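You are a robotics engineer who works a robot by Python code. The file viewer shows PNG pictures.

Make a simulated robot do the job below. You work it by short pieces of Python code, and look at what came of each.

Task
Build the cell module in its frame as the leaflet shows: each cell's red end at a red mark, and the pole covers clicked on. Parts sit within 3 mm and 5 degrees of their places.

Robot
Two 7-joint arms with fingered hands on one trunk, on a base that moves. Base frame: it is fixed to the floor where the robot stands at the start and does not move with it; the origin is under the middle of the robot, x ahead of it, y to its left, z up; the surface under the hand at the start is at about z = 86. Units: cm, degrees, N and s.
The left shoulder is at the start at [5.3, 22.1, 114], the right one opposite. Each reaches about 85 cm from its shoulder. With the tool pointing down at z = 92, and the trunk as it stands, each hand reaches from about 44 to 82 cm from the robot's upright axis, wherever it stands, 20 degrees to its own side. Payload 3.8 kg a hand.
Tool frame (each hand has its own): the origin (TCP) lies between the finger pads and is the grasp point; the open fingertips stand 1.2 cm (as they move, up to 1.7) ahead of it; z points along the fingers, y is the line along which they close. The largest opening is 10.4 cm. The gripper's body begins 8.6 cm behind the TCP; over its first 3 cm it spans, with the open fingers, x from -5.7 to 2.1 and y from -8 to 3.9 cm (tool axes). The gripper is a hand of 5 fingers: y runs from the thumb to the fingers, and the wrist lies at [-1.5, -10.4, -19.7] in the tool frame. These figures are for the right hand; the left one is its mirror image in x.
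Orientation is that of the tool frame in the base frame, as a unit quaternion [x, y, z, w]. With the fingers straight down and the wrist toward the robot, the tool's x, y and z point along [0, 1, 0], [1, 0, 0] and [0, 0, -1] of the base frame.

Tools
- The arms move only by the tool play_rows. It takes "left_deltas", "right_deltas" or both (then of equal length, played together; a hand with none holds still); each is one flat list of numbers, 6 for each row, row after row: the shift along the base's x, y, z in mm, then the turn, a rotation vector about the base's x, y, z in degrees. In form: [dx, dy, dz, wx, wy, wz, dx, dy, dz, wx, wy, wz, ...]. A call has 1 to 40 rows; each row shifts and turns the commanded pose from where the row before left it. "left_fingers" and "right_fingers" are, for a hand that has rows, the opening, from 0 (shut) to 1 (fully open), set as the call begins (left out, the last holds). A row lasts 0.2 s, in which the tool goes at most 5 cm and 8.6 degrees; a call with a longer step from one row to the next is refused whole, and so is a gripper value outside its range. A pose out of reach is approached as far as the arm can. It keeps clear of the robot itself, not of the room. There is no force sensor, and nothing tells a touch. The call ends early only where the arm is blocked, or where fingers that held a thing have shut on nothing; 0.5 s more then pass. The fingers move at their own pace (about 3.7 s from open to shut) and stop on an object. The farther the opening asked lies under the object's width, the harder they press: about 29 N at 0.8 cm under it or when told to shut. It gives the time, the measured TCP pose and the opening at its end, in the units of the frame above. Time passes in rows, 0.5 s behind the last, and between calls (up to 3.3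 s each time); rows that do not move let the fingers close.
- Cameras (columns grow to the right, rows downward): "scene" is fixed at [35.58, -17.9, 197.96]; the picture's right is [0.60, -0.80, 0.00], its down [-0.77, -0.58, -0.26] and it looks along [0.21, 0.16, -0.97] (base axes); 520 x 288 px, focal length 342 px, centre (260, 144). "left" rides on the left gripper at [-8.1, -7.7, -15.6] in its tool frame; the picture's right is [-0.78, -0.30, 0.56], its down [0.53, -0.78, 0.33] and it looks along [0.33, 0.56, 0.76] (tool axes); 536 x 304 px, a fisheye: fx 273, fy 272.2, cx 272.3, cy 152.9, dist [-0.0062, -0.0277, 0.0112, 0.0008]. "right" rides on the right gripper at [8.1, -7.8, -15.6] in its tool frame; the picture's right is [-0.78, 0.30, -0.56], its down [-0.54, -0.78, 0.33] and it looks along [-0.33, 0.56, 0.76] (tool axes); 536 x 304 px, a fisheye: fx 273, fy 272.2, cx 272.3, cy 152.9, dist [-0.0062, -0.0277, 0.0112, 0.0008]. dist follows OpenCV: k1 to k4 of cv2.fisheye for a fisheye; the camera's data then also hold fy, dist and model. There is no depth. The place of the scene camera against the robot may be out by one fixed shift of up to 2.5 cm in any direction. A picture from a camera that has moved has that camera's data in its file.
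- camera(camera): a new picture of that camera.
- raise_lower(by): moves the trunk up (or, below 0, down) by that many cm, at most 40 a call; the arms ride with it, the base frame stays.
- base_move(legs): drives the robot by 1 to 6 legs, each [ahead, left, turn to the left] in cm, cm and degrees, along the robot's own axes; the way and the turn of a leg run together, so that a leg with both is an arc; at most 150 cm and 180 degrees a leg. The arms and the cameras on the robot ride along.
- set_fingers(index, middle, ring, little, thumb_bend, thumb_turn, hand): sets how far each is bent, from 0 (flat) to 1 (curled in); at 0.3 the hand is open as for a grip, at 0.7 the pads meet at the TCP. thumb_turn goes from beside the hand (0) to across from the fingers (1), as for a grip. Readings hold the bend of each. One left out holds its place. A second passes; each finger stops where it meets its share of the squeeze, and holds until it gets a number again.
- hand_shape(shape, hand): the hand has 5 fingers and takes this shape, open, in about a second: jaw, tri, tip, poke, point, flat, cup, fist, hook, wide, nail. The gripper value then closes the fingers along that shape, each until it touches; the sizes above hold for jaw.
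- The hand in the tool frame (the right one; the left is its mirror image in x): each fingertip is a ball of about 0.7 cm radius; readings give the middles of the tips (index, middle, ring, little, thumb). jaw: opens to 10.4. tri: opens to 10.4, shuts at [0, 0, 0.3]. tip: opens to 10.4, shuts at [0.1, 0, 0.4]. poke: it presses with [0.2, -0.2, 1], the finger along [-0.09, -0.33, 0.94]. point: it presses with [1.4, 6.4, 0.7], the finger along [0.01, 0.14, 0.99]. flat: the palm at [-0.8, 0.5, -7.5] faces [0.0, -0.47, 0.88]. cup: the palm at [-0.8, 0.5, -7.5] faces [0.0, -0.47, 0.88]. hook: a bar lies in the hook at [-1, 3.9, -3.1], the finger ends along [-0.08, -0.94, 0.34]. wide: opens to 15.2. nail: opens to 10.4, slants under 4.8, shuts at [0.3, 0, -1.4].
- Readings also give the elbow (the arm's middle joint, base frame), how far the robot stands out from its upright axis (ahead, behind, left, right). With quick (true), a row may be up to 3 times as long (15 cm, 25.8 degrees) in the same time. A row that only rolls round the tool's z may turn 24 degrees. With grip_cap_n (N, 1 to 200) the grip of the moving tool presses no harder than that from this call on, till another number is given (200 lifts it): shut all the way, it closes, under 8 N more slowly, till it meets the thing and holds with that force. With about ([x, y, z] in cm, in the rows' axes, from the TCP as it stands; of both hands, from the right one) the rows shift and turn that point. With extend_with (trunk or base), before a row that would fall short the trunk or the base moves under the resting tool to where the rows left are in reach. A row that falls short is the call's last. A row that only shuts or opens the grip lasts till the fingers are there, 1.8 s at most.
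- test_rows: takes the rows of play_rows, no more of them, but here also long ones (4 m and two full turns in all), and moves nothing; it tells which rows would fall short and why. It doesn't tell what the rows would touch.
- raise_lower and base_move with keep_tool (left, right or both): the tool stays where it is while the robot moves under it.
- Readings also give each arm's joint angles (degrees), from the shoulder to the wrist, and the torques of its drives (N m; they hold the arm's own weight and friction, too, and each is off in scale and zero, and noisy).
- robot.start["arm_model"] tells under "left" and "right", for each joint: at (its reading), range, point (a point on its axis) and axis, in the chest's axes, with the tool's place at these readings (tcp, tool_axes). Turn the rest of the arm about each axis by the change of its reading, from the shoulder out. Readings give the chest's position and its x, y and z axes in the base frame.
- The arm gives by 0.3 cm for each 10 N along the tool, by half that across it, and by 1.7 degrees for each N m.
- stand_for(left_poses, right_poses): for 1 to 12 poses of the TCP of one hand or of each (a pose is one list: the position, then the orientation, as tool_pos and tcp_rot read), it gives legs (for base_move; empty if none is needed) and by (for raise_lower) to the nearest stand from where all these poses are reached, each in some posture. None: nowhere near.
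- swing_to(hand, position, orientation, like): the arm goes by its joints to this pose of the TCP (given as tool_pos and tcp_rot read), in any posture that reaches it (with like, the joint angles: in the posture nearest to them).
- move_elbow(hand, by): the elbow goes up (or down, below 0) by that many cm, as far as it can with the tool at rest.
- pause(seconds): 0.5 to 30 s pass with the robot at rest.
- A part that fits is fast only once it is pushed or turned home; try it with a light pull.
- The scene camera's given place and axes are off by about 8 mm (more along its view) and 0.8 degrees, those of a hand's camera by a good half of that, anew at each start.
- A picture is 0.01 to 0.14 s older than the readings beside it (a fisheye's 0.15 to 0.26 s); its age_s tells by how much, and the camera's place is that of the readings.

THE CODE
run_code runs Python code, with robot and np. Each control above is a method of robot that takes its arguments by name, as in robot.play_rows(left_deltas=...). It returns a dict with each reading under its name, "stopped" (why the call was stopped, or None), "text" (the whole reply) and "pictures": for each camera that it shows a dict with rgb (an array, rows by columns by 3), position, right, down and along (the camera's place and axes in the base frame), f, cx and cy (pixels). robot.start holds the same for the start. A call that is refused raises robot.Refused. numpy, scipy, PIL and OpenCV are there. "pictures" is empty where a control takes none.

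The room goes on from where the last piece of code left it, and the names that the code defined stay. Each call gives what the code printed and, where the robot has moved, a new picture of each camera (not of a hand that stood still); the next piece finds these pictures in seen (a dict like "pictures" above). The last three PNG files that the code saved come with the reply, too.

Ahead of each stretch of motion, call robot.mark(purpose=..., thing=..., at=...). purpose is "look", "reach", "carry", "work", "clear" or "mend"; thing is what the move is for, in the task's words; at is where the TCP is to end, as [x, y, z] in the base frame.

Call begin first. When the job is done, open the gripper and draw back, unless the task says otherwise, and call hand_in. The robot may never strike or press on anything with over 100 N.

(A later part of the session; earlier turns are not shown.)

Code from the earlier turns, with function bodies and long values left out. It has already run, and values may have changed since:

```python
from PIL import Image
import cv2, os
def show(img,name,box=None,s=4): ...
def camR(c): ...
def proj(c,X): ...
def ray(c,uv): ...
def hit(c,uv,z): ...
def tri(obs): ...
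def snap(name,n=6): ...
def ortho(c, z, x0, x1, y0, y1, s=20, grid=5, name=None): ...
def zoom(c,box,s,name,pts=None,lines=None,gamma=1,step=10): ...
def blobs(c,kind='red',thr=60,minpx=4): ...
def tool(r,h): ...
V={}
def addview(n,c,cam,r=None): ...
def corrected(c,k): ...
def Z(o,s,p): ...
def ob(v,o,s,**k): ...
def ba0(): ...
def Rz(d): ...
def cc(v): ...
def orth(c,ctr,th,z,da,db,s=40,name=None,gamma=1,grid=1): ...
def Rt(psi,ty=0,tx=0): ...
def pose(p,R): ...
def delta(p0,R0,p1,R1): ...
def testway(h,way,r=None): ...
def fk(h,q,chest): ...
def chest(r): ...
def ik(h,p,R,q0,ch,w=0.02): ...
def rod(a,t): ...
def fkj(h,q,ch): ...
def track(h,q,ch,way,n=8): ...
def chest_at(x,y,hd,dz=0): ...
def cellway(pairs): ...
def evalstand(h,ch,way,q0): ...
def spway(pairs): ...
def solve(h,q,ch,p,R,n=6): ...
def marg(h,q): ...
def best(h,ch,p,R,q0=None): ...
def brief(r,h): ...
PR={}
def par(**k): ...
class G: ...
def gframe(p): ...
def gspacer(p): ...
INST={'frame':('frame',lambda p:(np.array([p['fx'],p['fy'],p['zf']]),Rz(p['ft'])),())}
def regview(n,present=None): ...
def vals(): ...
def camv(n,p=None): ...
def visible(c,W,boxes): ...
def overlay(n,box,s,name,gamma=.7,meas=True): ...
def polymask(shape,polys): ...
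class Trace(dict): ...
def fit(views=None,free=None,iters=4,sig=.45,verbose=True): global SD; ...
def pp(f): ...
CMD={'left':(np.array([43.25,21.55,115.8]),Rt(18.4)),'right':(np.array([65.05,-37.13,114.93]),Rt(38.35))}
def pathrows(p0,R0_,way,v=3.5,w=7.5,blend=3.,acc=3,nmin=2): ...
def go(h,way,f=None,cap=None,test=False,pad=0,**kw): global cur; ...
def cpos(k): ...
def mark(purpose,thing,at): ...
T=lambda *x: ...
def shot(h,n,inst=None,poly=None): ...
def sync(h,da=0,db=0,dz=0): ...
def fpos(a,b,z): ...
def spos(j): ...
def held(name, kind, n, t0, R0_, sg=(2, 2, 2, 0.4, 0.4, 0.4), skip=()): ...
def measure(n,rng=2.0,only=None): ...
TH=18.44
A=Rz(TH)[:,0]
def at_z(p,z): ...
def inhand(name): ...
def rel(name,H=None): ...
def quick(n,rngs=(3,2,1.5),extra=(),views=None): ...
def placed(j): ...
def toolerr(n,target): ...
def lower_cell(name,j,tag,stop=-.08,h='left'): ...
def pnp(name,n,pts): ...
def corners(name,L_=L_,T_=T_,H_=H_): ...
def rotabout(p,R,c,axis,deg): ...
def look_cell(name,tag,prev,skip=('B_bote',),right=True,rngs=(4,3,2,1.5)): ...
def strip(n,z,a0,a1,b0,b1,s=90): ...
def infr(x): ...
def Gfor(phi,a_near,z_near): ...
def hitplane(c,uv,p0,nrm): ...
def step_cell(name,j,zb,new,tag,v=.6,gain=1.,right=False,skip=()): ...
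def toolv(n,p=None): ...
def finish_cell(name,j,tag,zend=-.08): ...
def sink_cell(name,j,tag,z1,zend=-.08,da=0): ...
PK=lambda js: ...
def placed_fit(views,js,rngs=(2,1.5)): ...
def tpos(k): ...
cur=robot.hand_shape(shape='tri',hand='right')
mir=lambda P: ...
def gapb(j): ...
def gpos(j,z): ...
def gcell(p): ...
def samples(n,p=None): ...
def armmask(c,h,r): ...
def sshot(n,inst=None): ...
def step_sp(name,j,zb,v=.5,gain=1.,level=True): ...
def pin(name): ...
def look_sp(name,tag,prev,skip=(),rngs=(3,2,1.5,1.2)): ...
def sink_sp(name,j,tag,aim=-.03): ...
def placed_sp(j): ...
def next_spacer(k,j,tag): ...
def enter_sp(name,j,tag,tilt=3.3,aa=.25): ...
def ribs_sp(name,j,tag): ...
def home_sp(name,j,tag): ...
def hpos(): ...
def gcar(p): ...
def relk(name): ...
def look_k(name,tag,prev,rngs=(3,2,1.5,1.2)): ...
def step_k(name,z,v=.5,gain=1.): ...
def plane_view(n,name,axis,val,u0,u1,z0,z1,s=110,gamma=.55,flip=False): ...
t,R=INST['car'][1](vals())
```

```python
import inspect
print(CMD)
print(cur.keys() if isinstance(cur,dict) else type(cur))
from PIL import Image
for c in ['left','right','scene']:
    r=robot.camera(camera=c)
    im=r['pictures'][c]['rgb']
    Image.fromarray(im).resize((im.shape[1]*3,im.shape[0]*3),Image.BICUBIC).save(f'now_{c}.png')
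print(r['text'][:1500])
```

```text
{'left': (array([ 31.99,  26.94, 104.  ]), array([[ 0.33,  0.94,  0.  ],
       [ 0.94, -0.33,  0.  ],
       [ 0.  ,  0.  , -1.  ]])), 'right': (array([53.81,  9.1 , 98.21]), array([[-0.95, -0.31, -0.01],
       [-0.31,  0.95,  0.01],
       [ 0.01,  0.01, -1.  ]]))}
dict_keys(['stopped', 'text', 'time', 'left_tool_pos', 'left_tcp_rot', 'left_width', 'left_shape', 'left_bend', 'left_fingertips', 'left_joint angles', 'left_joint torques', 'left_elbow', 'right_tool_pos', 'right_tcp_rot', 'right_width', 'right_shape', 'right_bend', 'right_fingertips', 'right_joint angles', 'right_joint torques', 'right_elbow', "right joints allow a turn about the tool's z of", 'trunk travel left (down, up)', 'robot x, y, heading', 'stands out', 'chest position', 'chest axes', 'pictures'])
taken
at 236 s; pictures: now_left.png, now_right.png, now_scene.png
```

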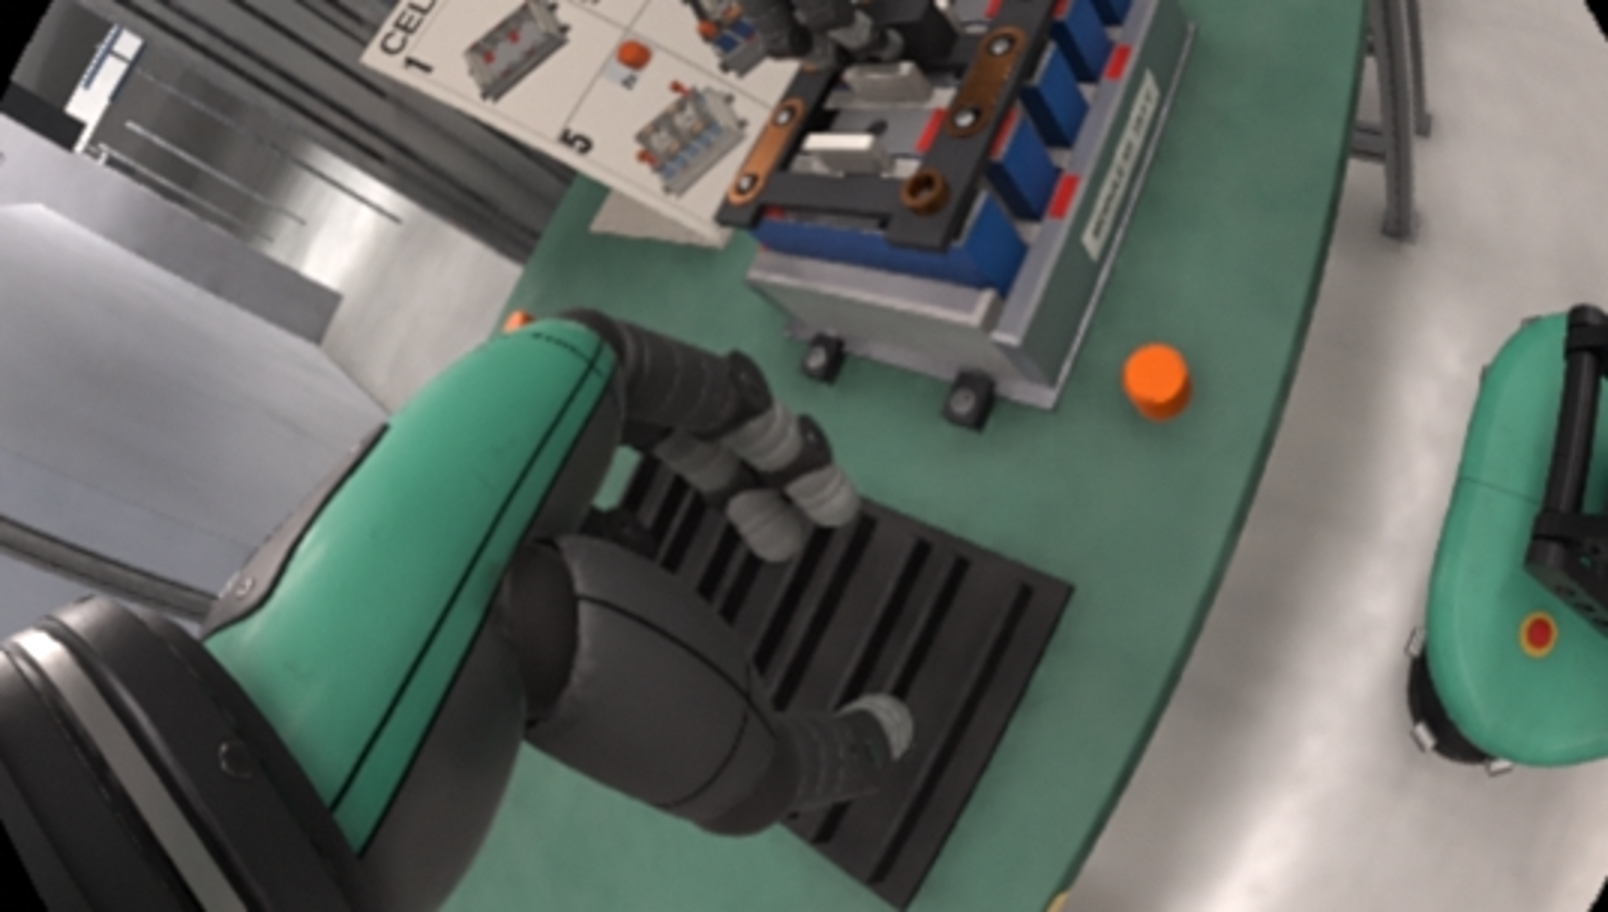

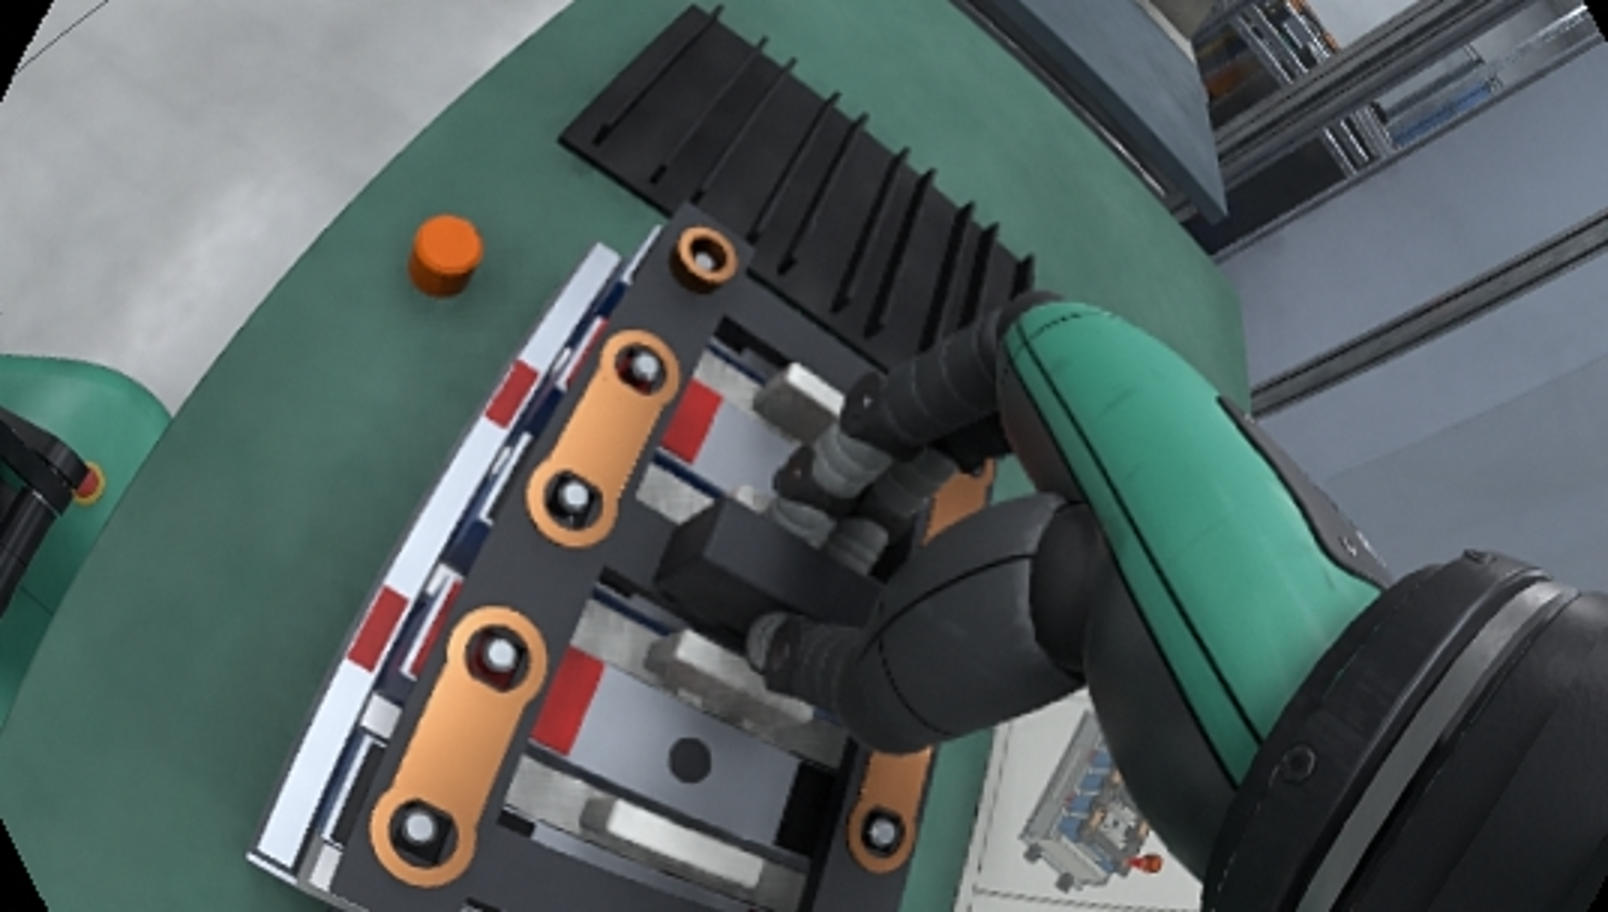

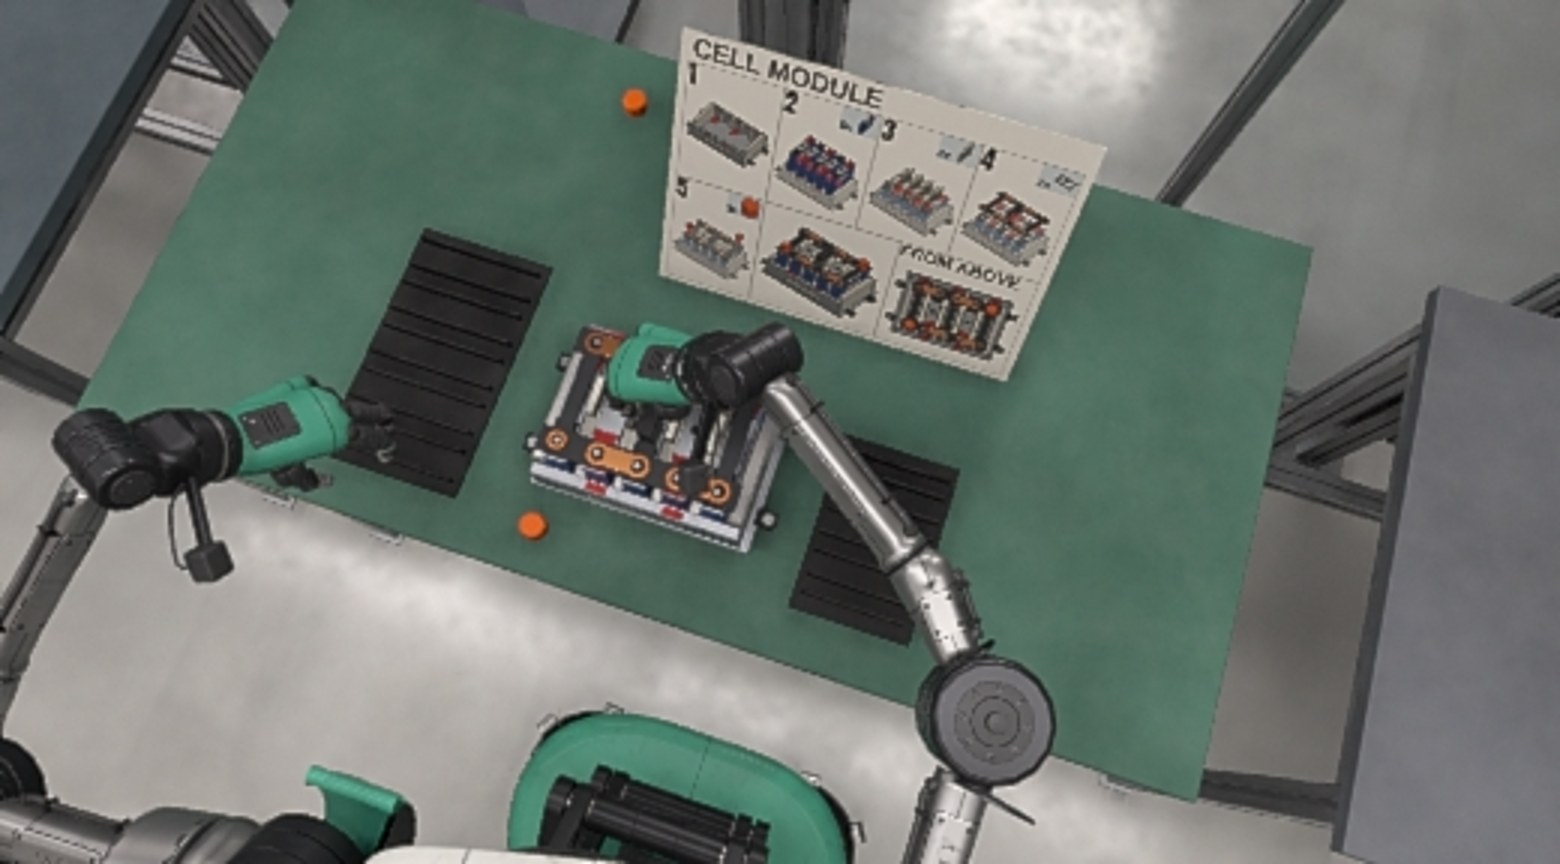

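```python
print(cur['right_width'],cur['right_fingertips'],cur['right_joint torques'])
p,R=CMD['right']
R2=Rz(-0.5)@R
p2=p+np.array([0,0,0.45])
mark('carry','busbar carrier',p2)
r=go('right',[(p2,R2,0.3)])
print(cur['right_tool_pos'],cur['right_width'],cur['right_joint torques'])
mark('clear','busbar carrier',p2+np.array([0,0,0.3]))
r=go('right',[(p2+np.array([0,0,0.05]),R2,0.3)],f=0.25,pad=2)
print(cur['right_tool_pos'],cur['right_width'],cur['right_joint torques'])
look_k('k4','63','k3')
```

```text
1.15 [[0.83, 1.2, 0.41], [-0.88, 1.33, 0.26], [-2.51, -0.38, -6.43], [-3.72, -0.62, -7.05], [0.05, -1.51, 0.32]] [14.95, 0.5, 4.14, 0.08, -0.16, 0.34, -0.09]
4 rows t 237.4 stop None pos [53.76  9.01 98.84] err abz [-0.07 -0.07  0.18] rot [-0.04 -0.14  0.06] w 1.11 
  q [102.9, 9.2, -89.2, 64.9, 115.8, -62.3, -38.1] tq [19.62, -0.29, 5.56, -0.3, 0.38, 0.93, 0.03] 
  tips [[0.83, 1.2, 0.41], [-0.78, 1.27, 0.38], [0.05, -1.51, 0.32]] {"right joints allow a turn about the tool's z of": [150.0, -30.0]}
[53.76, 9.01, 98.84] 1.11 [19.62, -0.29, 5.56, -0.3, 0.38, 0.93, 0.03]
6 rows t 239.6 stop None pos [53.78  9.04 98.85] err abz [-0.05 -0.05  0.14] rot [-0.15 -0.15  0.06] w 2.75 
  q [102.9, 9.1, -89.1, 64.8, 115.7, -62.4, -38.1] tq [18.86, 0.37, 5.42, -0.31, 0.38, 0.73, 0.01] 
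  tips [[0.8, 1.93, 0.44], [-0.76, 2.02, 0.48], [-0.04, -2.27, 0.27]] {"right joints allow a turn about the tool's z of": [150.0, -30.0]}
[53.78, 9.04, 98.85] 2.75 [18.86, 0.37, 5.42, -0.31, 0.38, 0.73, 0.01]
k4 centre [-0.06 -0.03 10.16] rot [-0.27  0.03  0.77] in hand [ 0.03 -0.01  2.12]
at 240 s; pictures: scene, right, a.png, b.png
```

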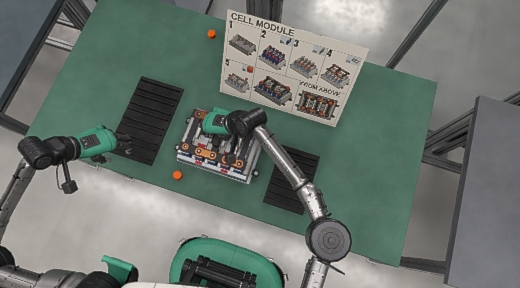

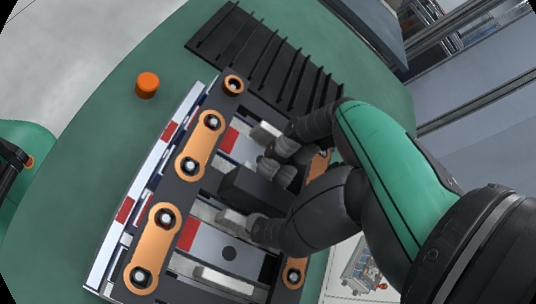

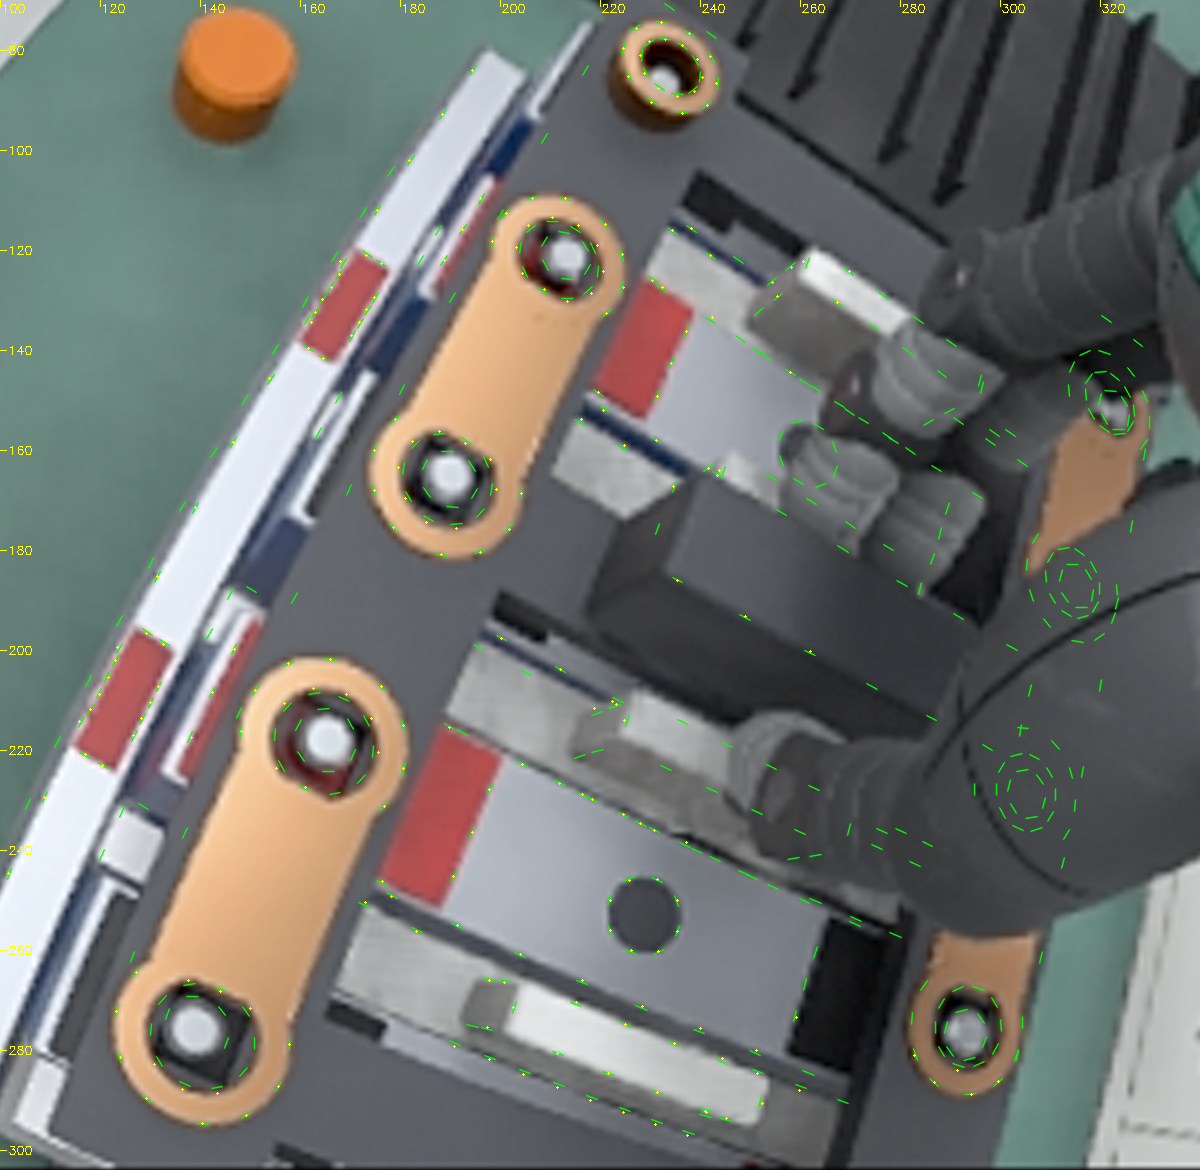

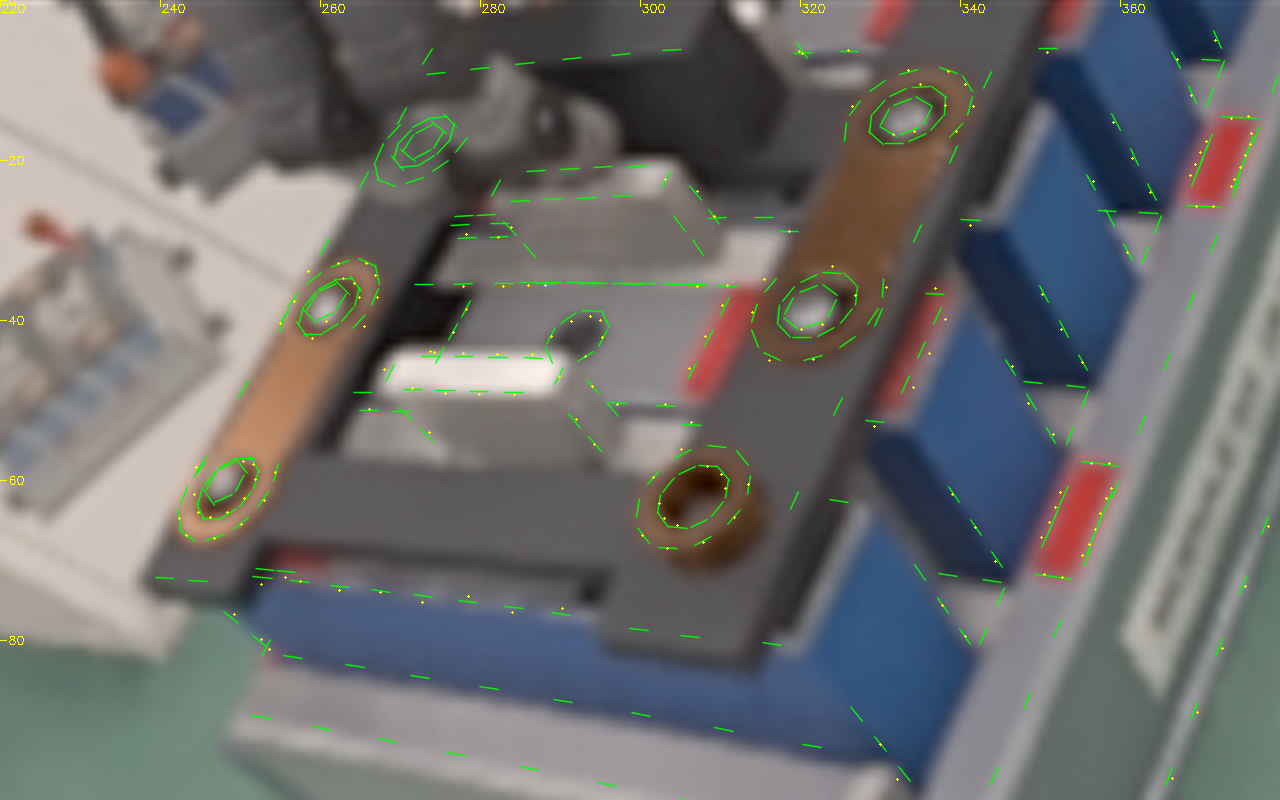

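```python
for n in ['R56s','R57','L57','R34','L34','R15','R10','R16','R33']:
    c=camv(n)
    print(n, np.round(infr(c['position']),1), [np.round(proj(c,fpos(-5.6,b,86.57+9.5))).tolist() for b in (8.6,0,-8.6)])
print(fpos(0,0,0),fpos(0,0,10))
```

```text
R56s [-8.5 -1.3 26.6] [[1491.0, -683.0], [1945.0, -773.0], [2552.0, -777.0]]
R57 [  5.  -41.5  21.4] [[194.0, -4465.0], [1155.0, -4600.0], [2219.0, -4284.0]]
L57 [-26.   22.2  32.8] [[-436.0, -478.0], [-310.0, -525.0], [-193.0, -541.0]]
R34 [-14.2 -42.4  44.5] [[298.0, -961.0], [424.0, -1052.0], [603.0, -1130.0]]
L34 [-8.9 11.9 24.5] [[-1258.0, -611.0], [-866.0, -543.0], [-591.0, -462.0]]
R15 [-14.3 -42.4  44.5] [[298.0, -960.0], [425.0, -1050.0], [604.0, -1128.0]]
R10 [-14.2 -42.5  44.5] [[295.0, -963.0], [422.0, -1055.0], [601.0, -1135.0]]
R16 [-14.2 -42.4  44.4] [[298.0, -966.0], [425.0, -1057.0], [605.0, -1137.0]]
R33 [-14.2 -42.4  44.5] [[297.0, -964.0], [423.0, -1056.0], [603.0, -1135.0]]
[53.81  8.95 86.57] [53.81  8.95 96.57]
at 240 s; pictures: none, as the robot has not moved
```

```python
for n in ['R56s','R57','L57','L34','R52s','R49s','L33','R58','L54']:
    c=camv(n)
    print(n, np.round(infr(c['position']),1), [np.round(proj(c,fpos(-5.6,b,9.5))).tolist() for b in (8.6,0,-8.6)])
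def crop(n,P,hw,hh,s,name,gamma=0.7):
    c=camv(n); u,v=np.round(proj(c,P)).astype(int)
    box=(max(0,u-hw),max(0,v-hh),min(535,u+hw),min(303,v+hh))
    zoom(c,box,s,name,gamma=gamma)
crop('R56s',fpos(-5.6,0,9.5),60,60,9,'a.png')
crop('L57',fpos(-3.6,6,9.5),60,40,10,'b.png')
crop('L34',fpos(-5.6,4,9.5),70,60,8,'c.png')
```

```text
R56s [-8.5 -1.3 26.6] [[203.0, 143.0], [156.0, 255.0], [119.0, 375.0]]
R57 [  5.  -41.5  21.4] [[-370.0, 34.0], [-354.0, 74.0], [-327.0, 126.0]]
L57 [-26.   22.2  32.8] [[310.0, 69.0], [335.0, 18.0], [354.0, -20.0]]
L34 [-8.9 11.9 24.5] [[372.0, 223.0], [317.0, 114.0], [280.0, 50.0]]
R52s [-8.2 -6.5 26.4] [[230.0, 103.0], [182.0, 189.0], [126.0, 308.0]]
R49s [ -8.3 -10.2  26.4] [[249.0, 70.0], [209.0, 140.0], [154.0, 248.0]]
L33 [-9.2 11.9 27.2] [[381.0, 226.0], [331.0, 128.0], [293.0, 65.0]]
R58 [  4.9 -41.6  18.3] [[-418.0, 0.0], [-411.0, 40.0], [-396.0, 95.0]]
L54 [-26.   22.2  32.8] [[311.0, 69.0], [335.0, 18.0], [354.0, -20.0]]
at 240 s; pictures: a.png, b.png, c.png
```

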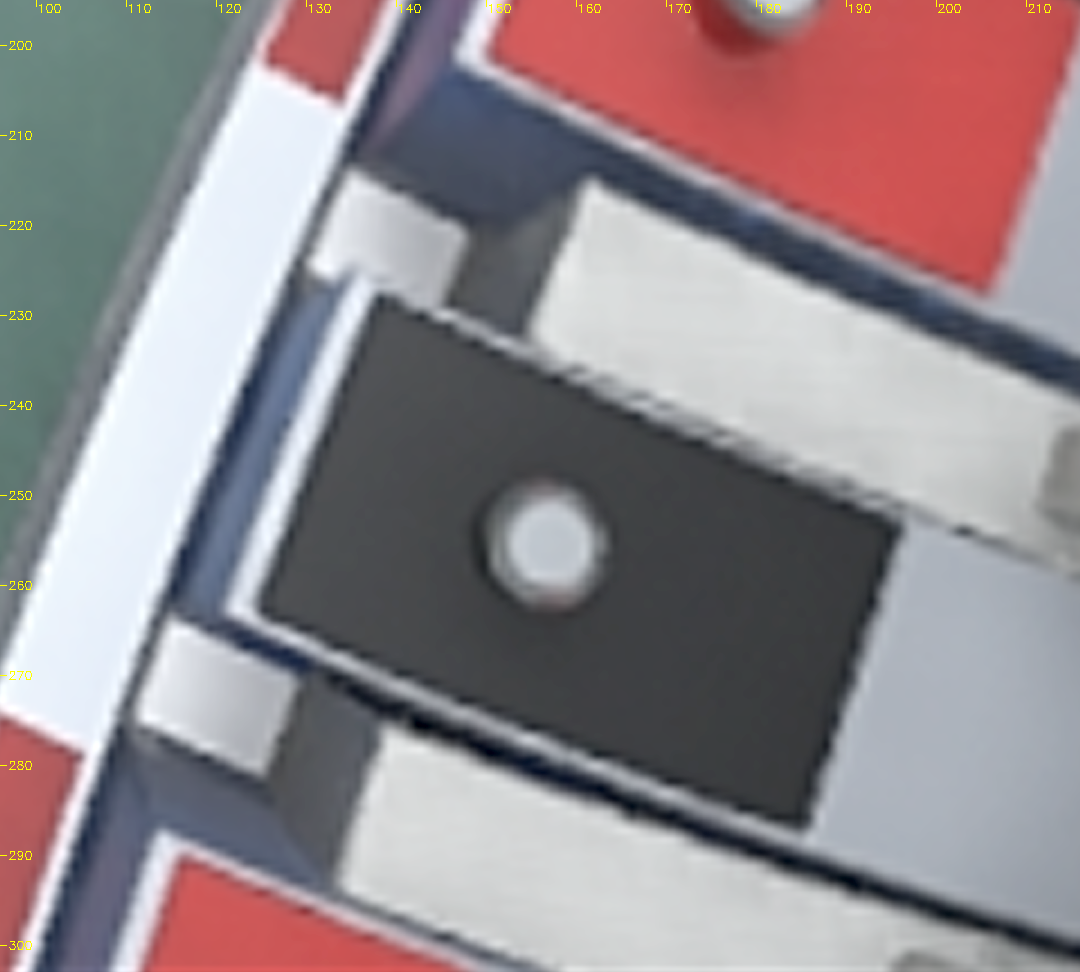

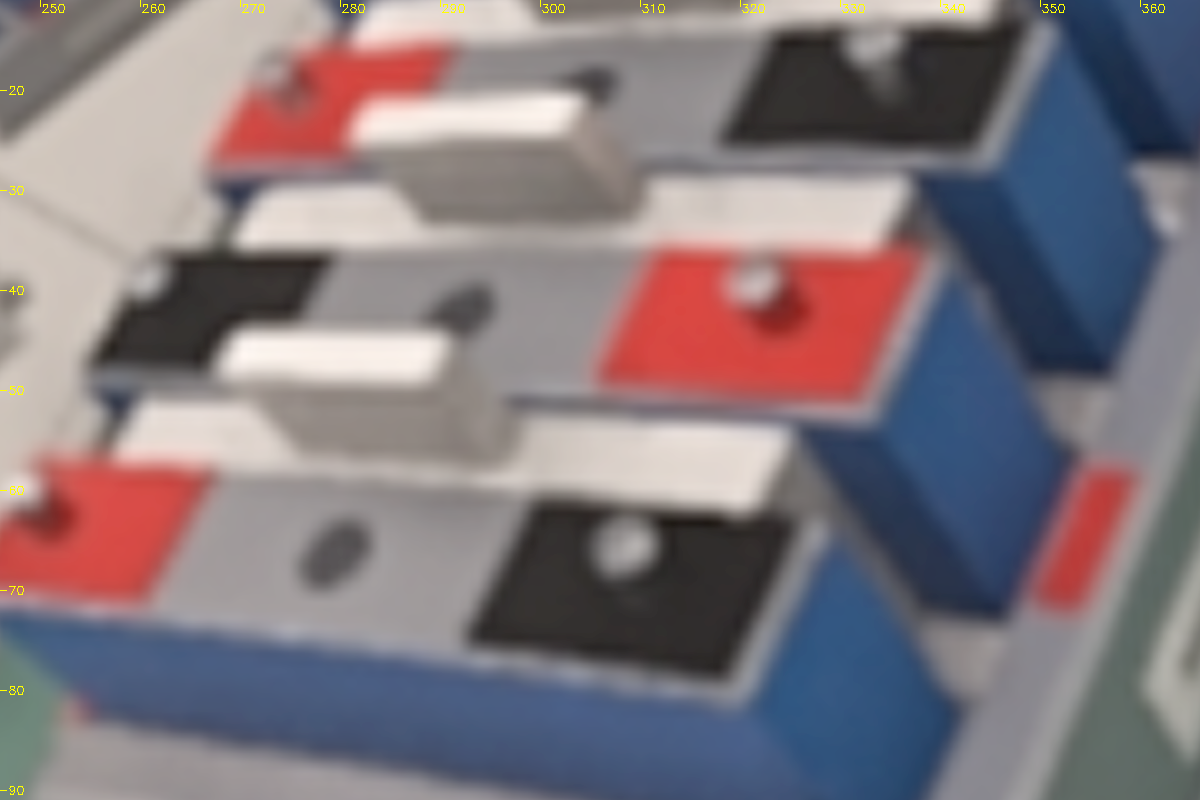

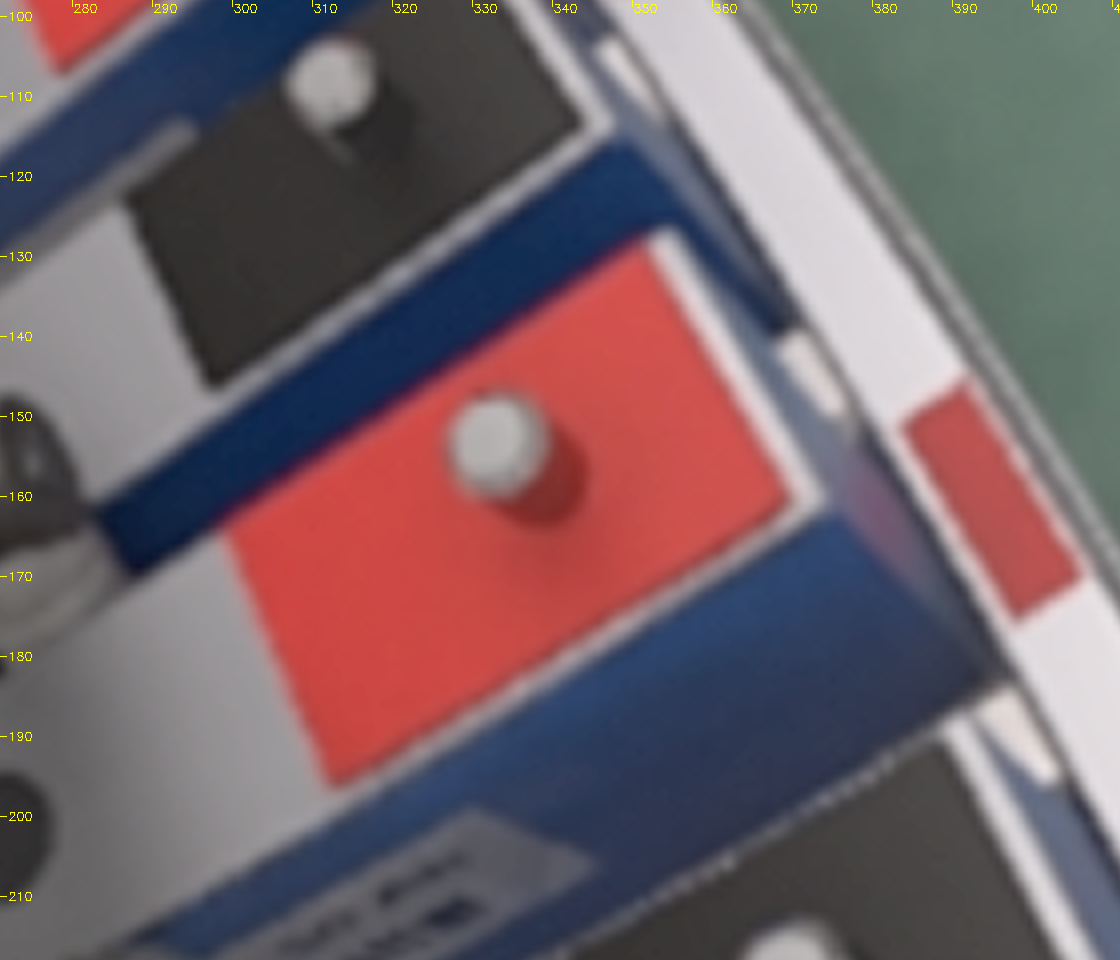

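```python
print(V['R58']['r']['right_tool_pos'],V['R59']['r']['right_tool_pos'])
orth(camv('L63'),fpos(-3,6,0)[:2],TH,86.57+9.05,6,7,s=80,name='a.png',gamma=0.6)
orth(camv('L63'),fpos(-3,6,0)[:2],TH,86.57+10.16,6,7,s=80,name='b.png',gamma=0.6)
orth(camv('R63'),fpos(-3,0,0)[:2],TH,86.57+9.05,6,9,s=70,name='c.png',gamma=0.6)
print(infr(camv('R63')['position']))
```

```text
[81.24, -35.04, 88.9] [53.69, 8.81, 101.7]
[-8.06 -8.24 28.25]
at 240 s; pictures: a.png, b.png, c.png
```

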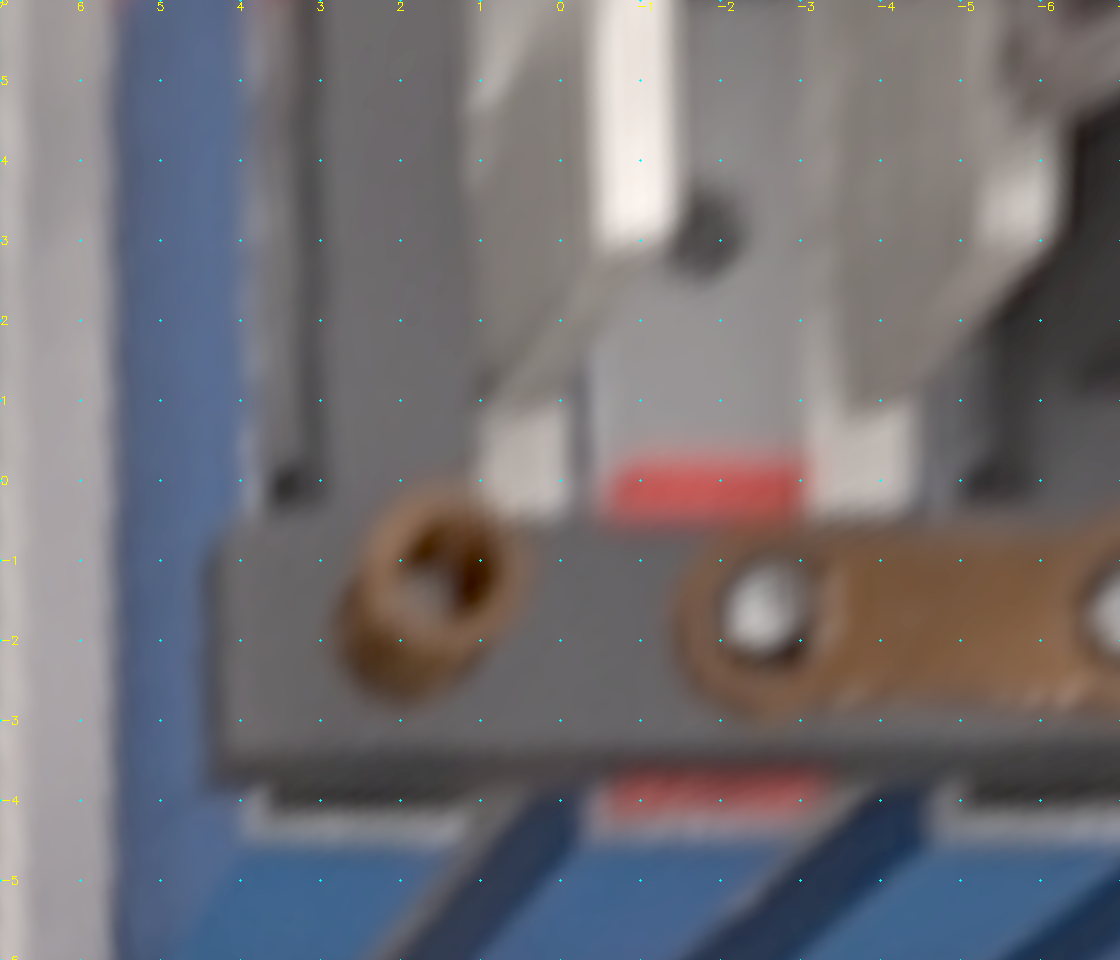

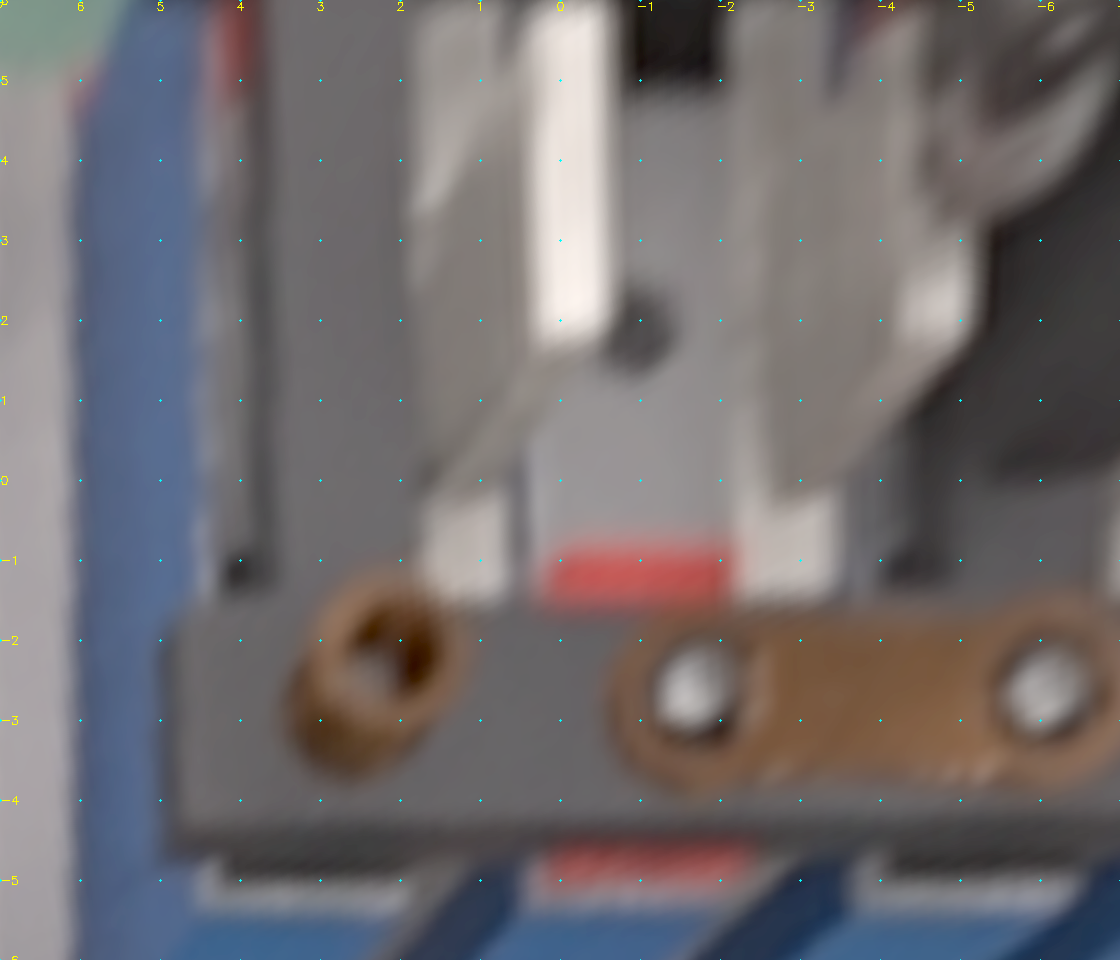

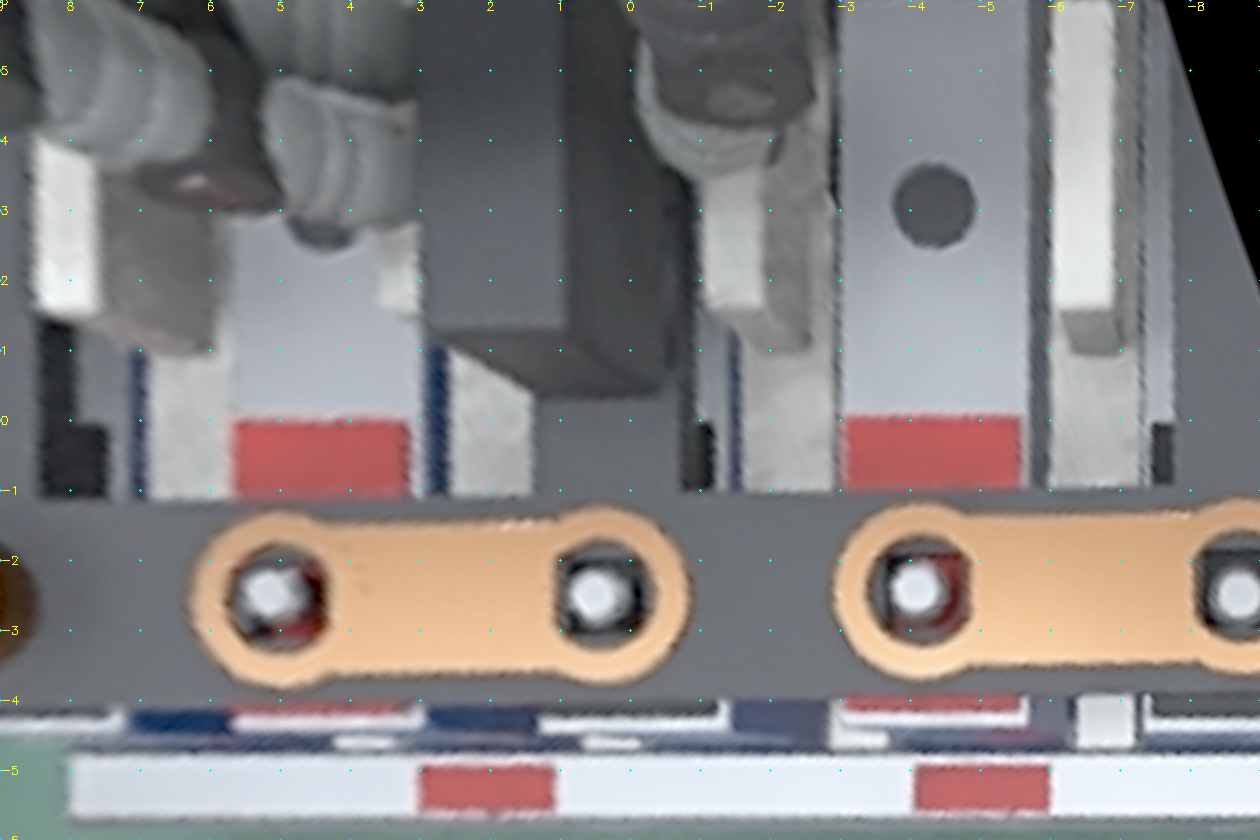

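```python
orth(camv('L63'),fpos(-15,8,0)[:2],TH,86.0,8,8,s=60,name='a.png',gamma=0.6)
orth(camv('R63'),fpos(-15,8,0)[:2],TH,86.0,8,8,s=60,name='b.png',gamma=0.6)
for n in ['R57','R58','R0','R1','R2','R36','R37','R38','R47p','R50p','R53p','R53','R54']:
    c=camv(n); print(n,np.round(c['position']-np.array([81.36,-34.97,86.7]),1),np.round(proj(c,np.array([81.36,-34.97,86.7]))))
```

```text
R57 [-9.7  6.1 21.3] [235. 208.]
R58 [-9.7  6.1 18.2] [252. 201.]
R0 [-32.   20.5  44.8] [273. 155.]
R1 [-41.6   4.7  44.4] [276. 130.]
R2 [-27.6  -0.9  44.4] [244. 183.]
R36 [-25.7  26.1  29.2] [357. 238.]
R37 [-30.4  27.6  36.9] [175. 479.]
R38 [-30.3  27.4  35.8] [175. 485.]
R47p [-30.3  24.5  26.6] [373. 210.]
R50p [-34.8  23.   26.7] [375. 187.]
R53p [-39.4  21.4  26.7] [377. 164.]
R53 [-35.8  39.3  35.9] [148. 521.]
R54 [-36.7  39.9  35.5] [174. 519.]
at 240 s; pictures: a.png, b.png
```

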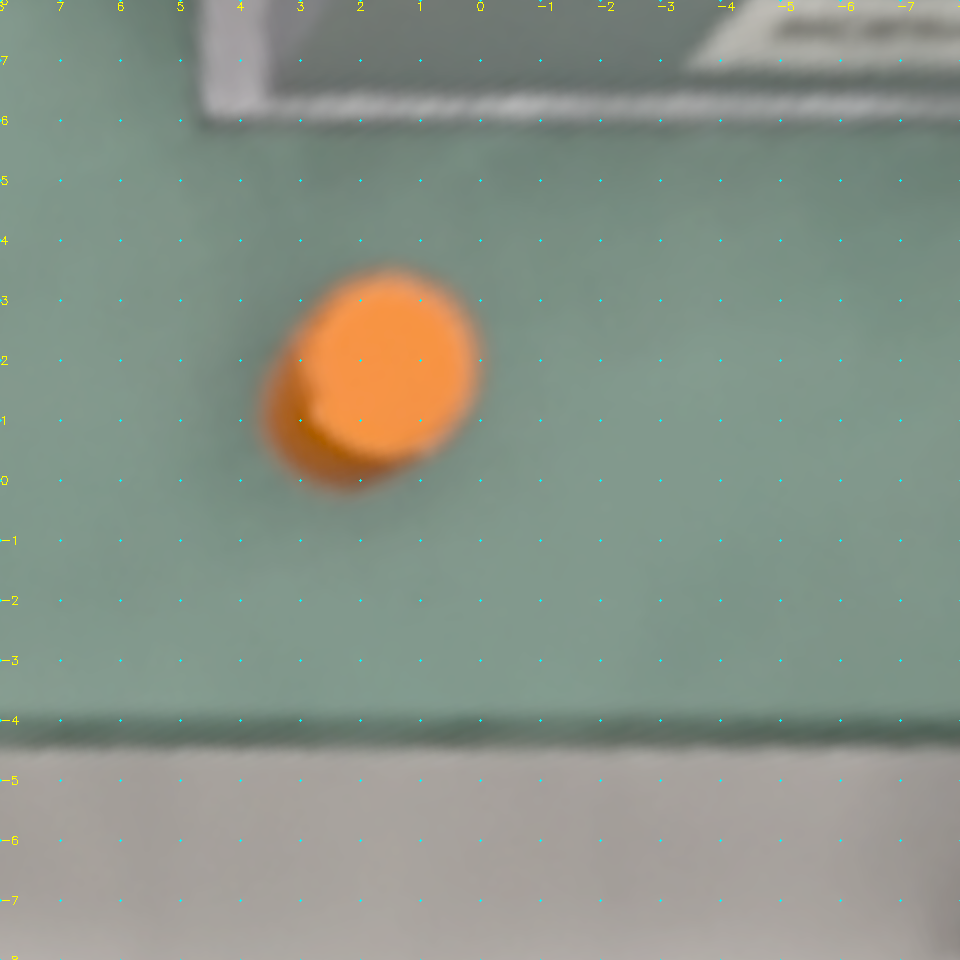

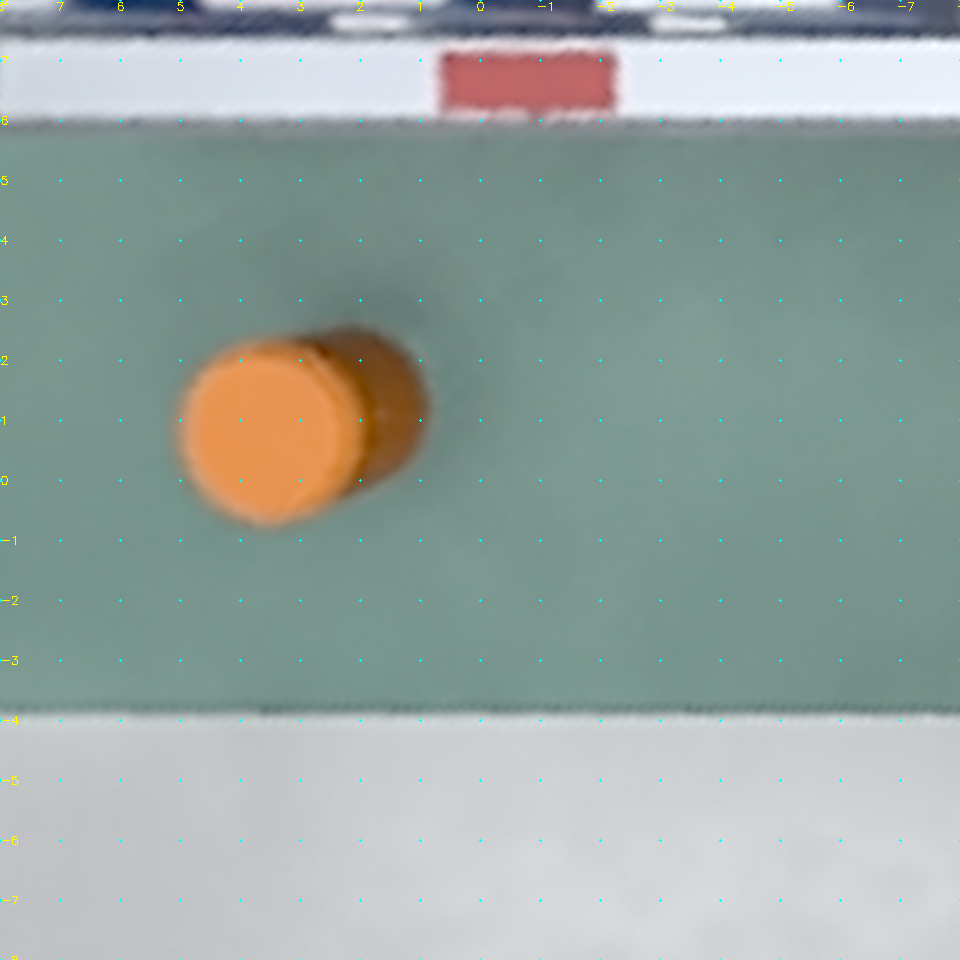

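```python
p,R=CMD['right']
p2=p+np.array([0,0,0.35])+0.05*A
mark('work','busbar carrier',p2)
r=go('right',[(p2,R,0.3)],f=0.0,cap=26,pad=3)
look_k('k5','64','k4')
```

```text
7 rows t 242.2 stop None pos [53.82  8.89 99.17] err abz [-0.11 -0.21  0.11] rot [-0.05 -0.02  0.06] w 0.98 
  q [103.1, 9.2, -88.9, 64.7, 115.7, -62.7, -38.1] tq [20.58, 0.41, 6.37, -0.61, 0.59, 0.98, 0.01] 
  tips [[0.93, 1.28, 0.43], [-0.82, 1.29, 0.41], [0.14, -1.41, 0.28]] {"right joints allow a turn about the tool's z of": [140.0, -30.0]}
k5 centre [-0.04 -0.   10.39] rot [-0.86  0.35  0.68] in hand [ 0.05 -0.01  2.17]
at 242 s; pictures: scene, right, a.png, b.png
```

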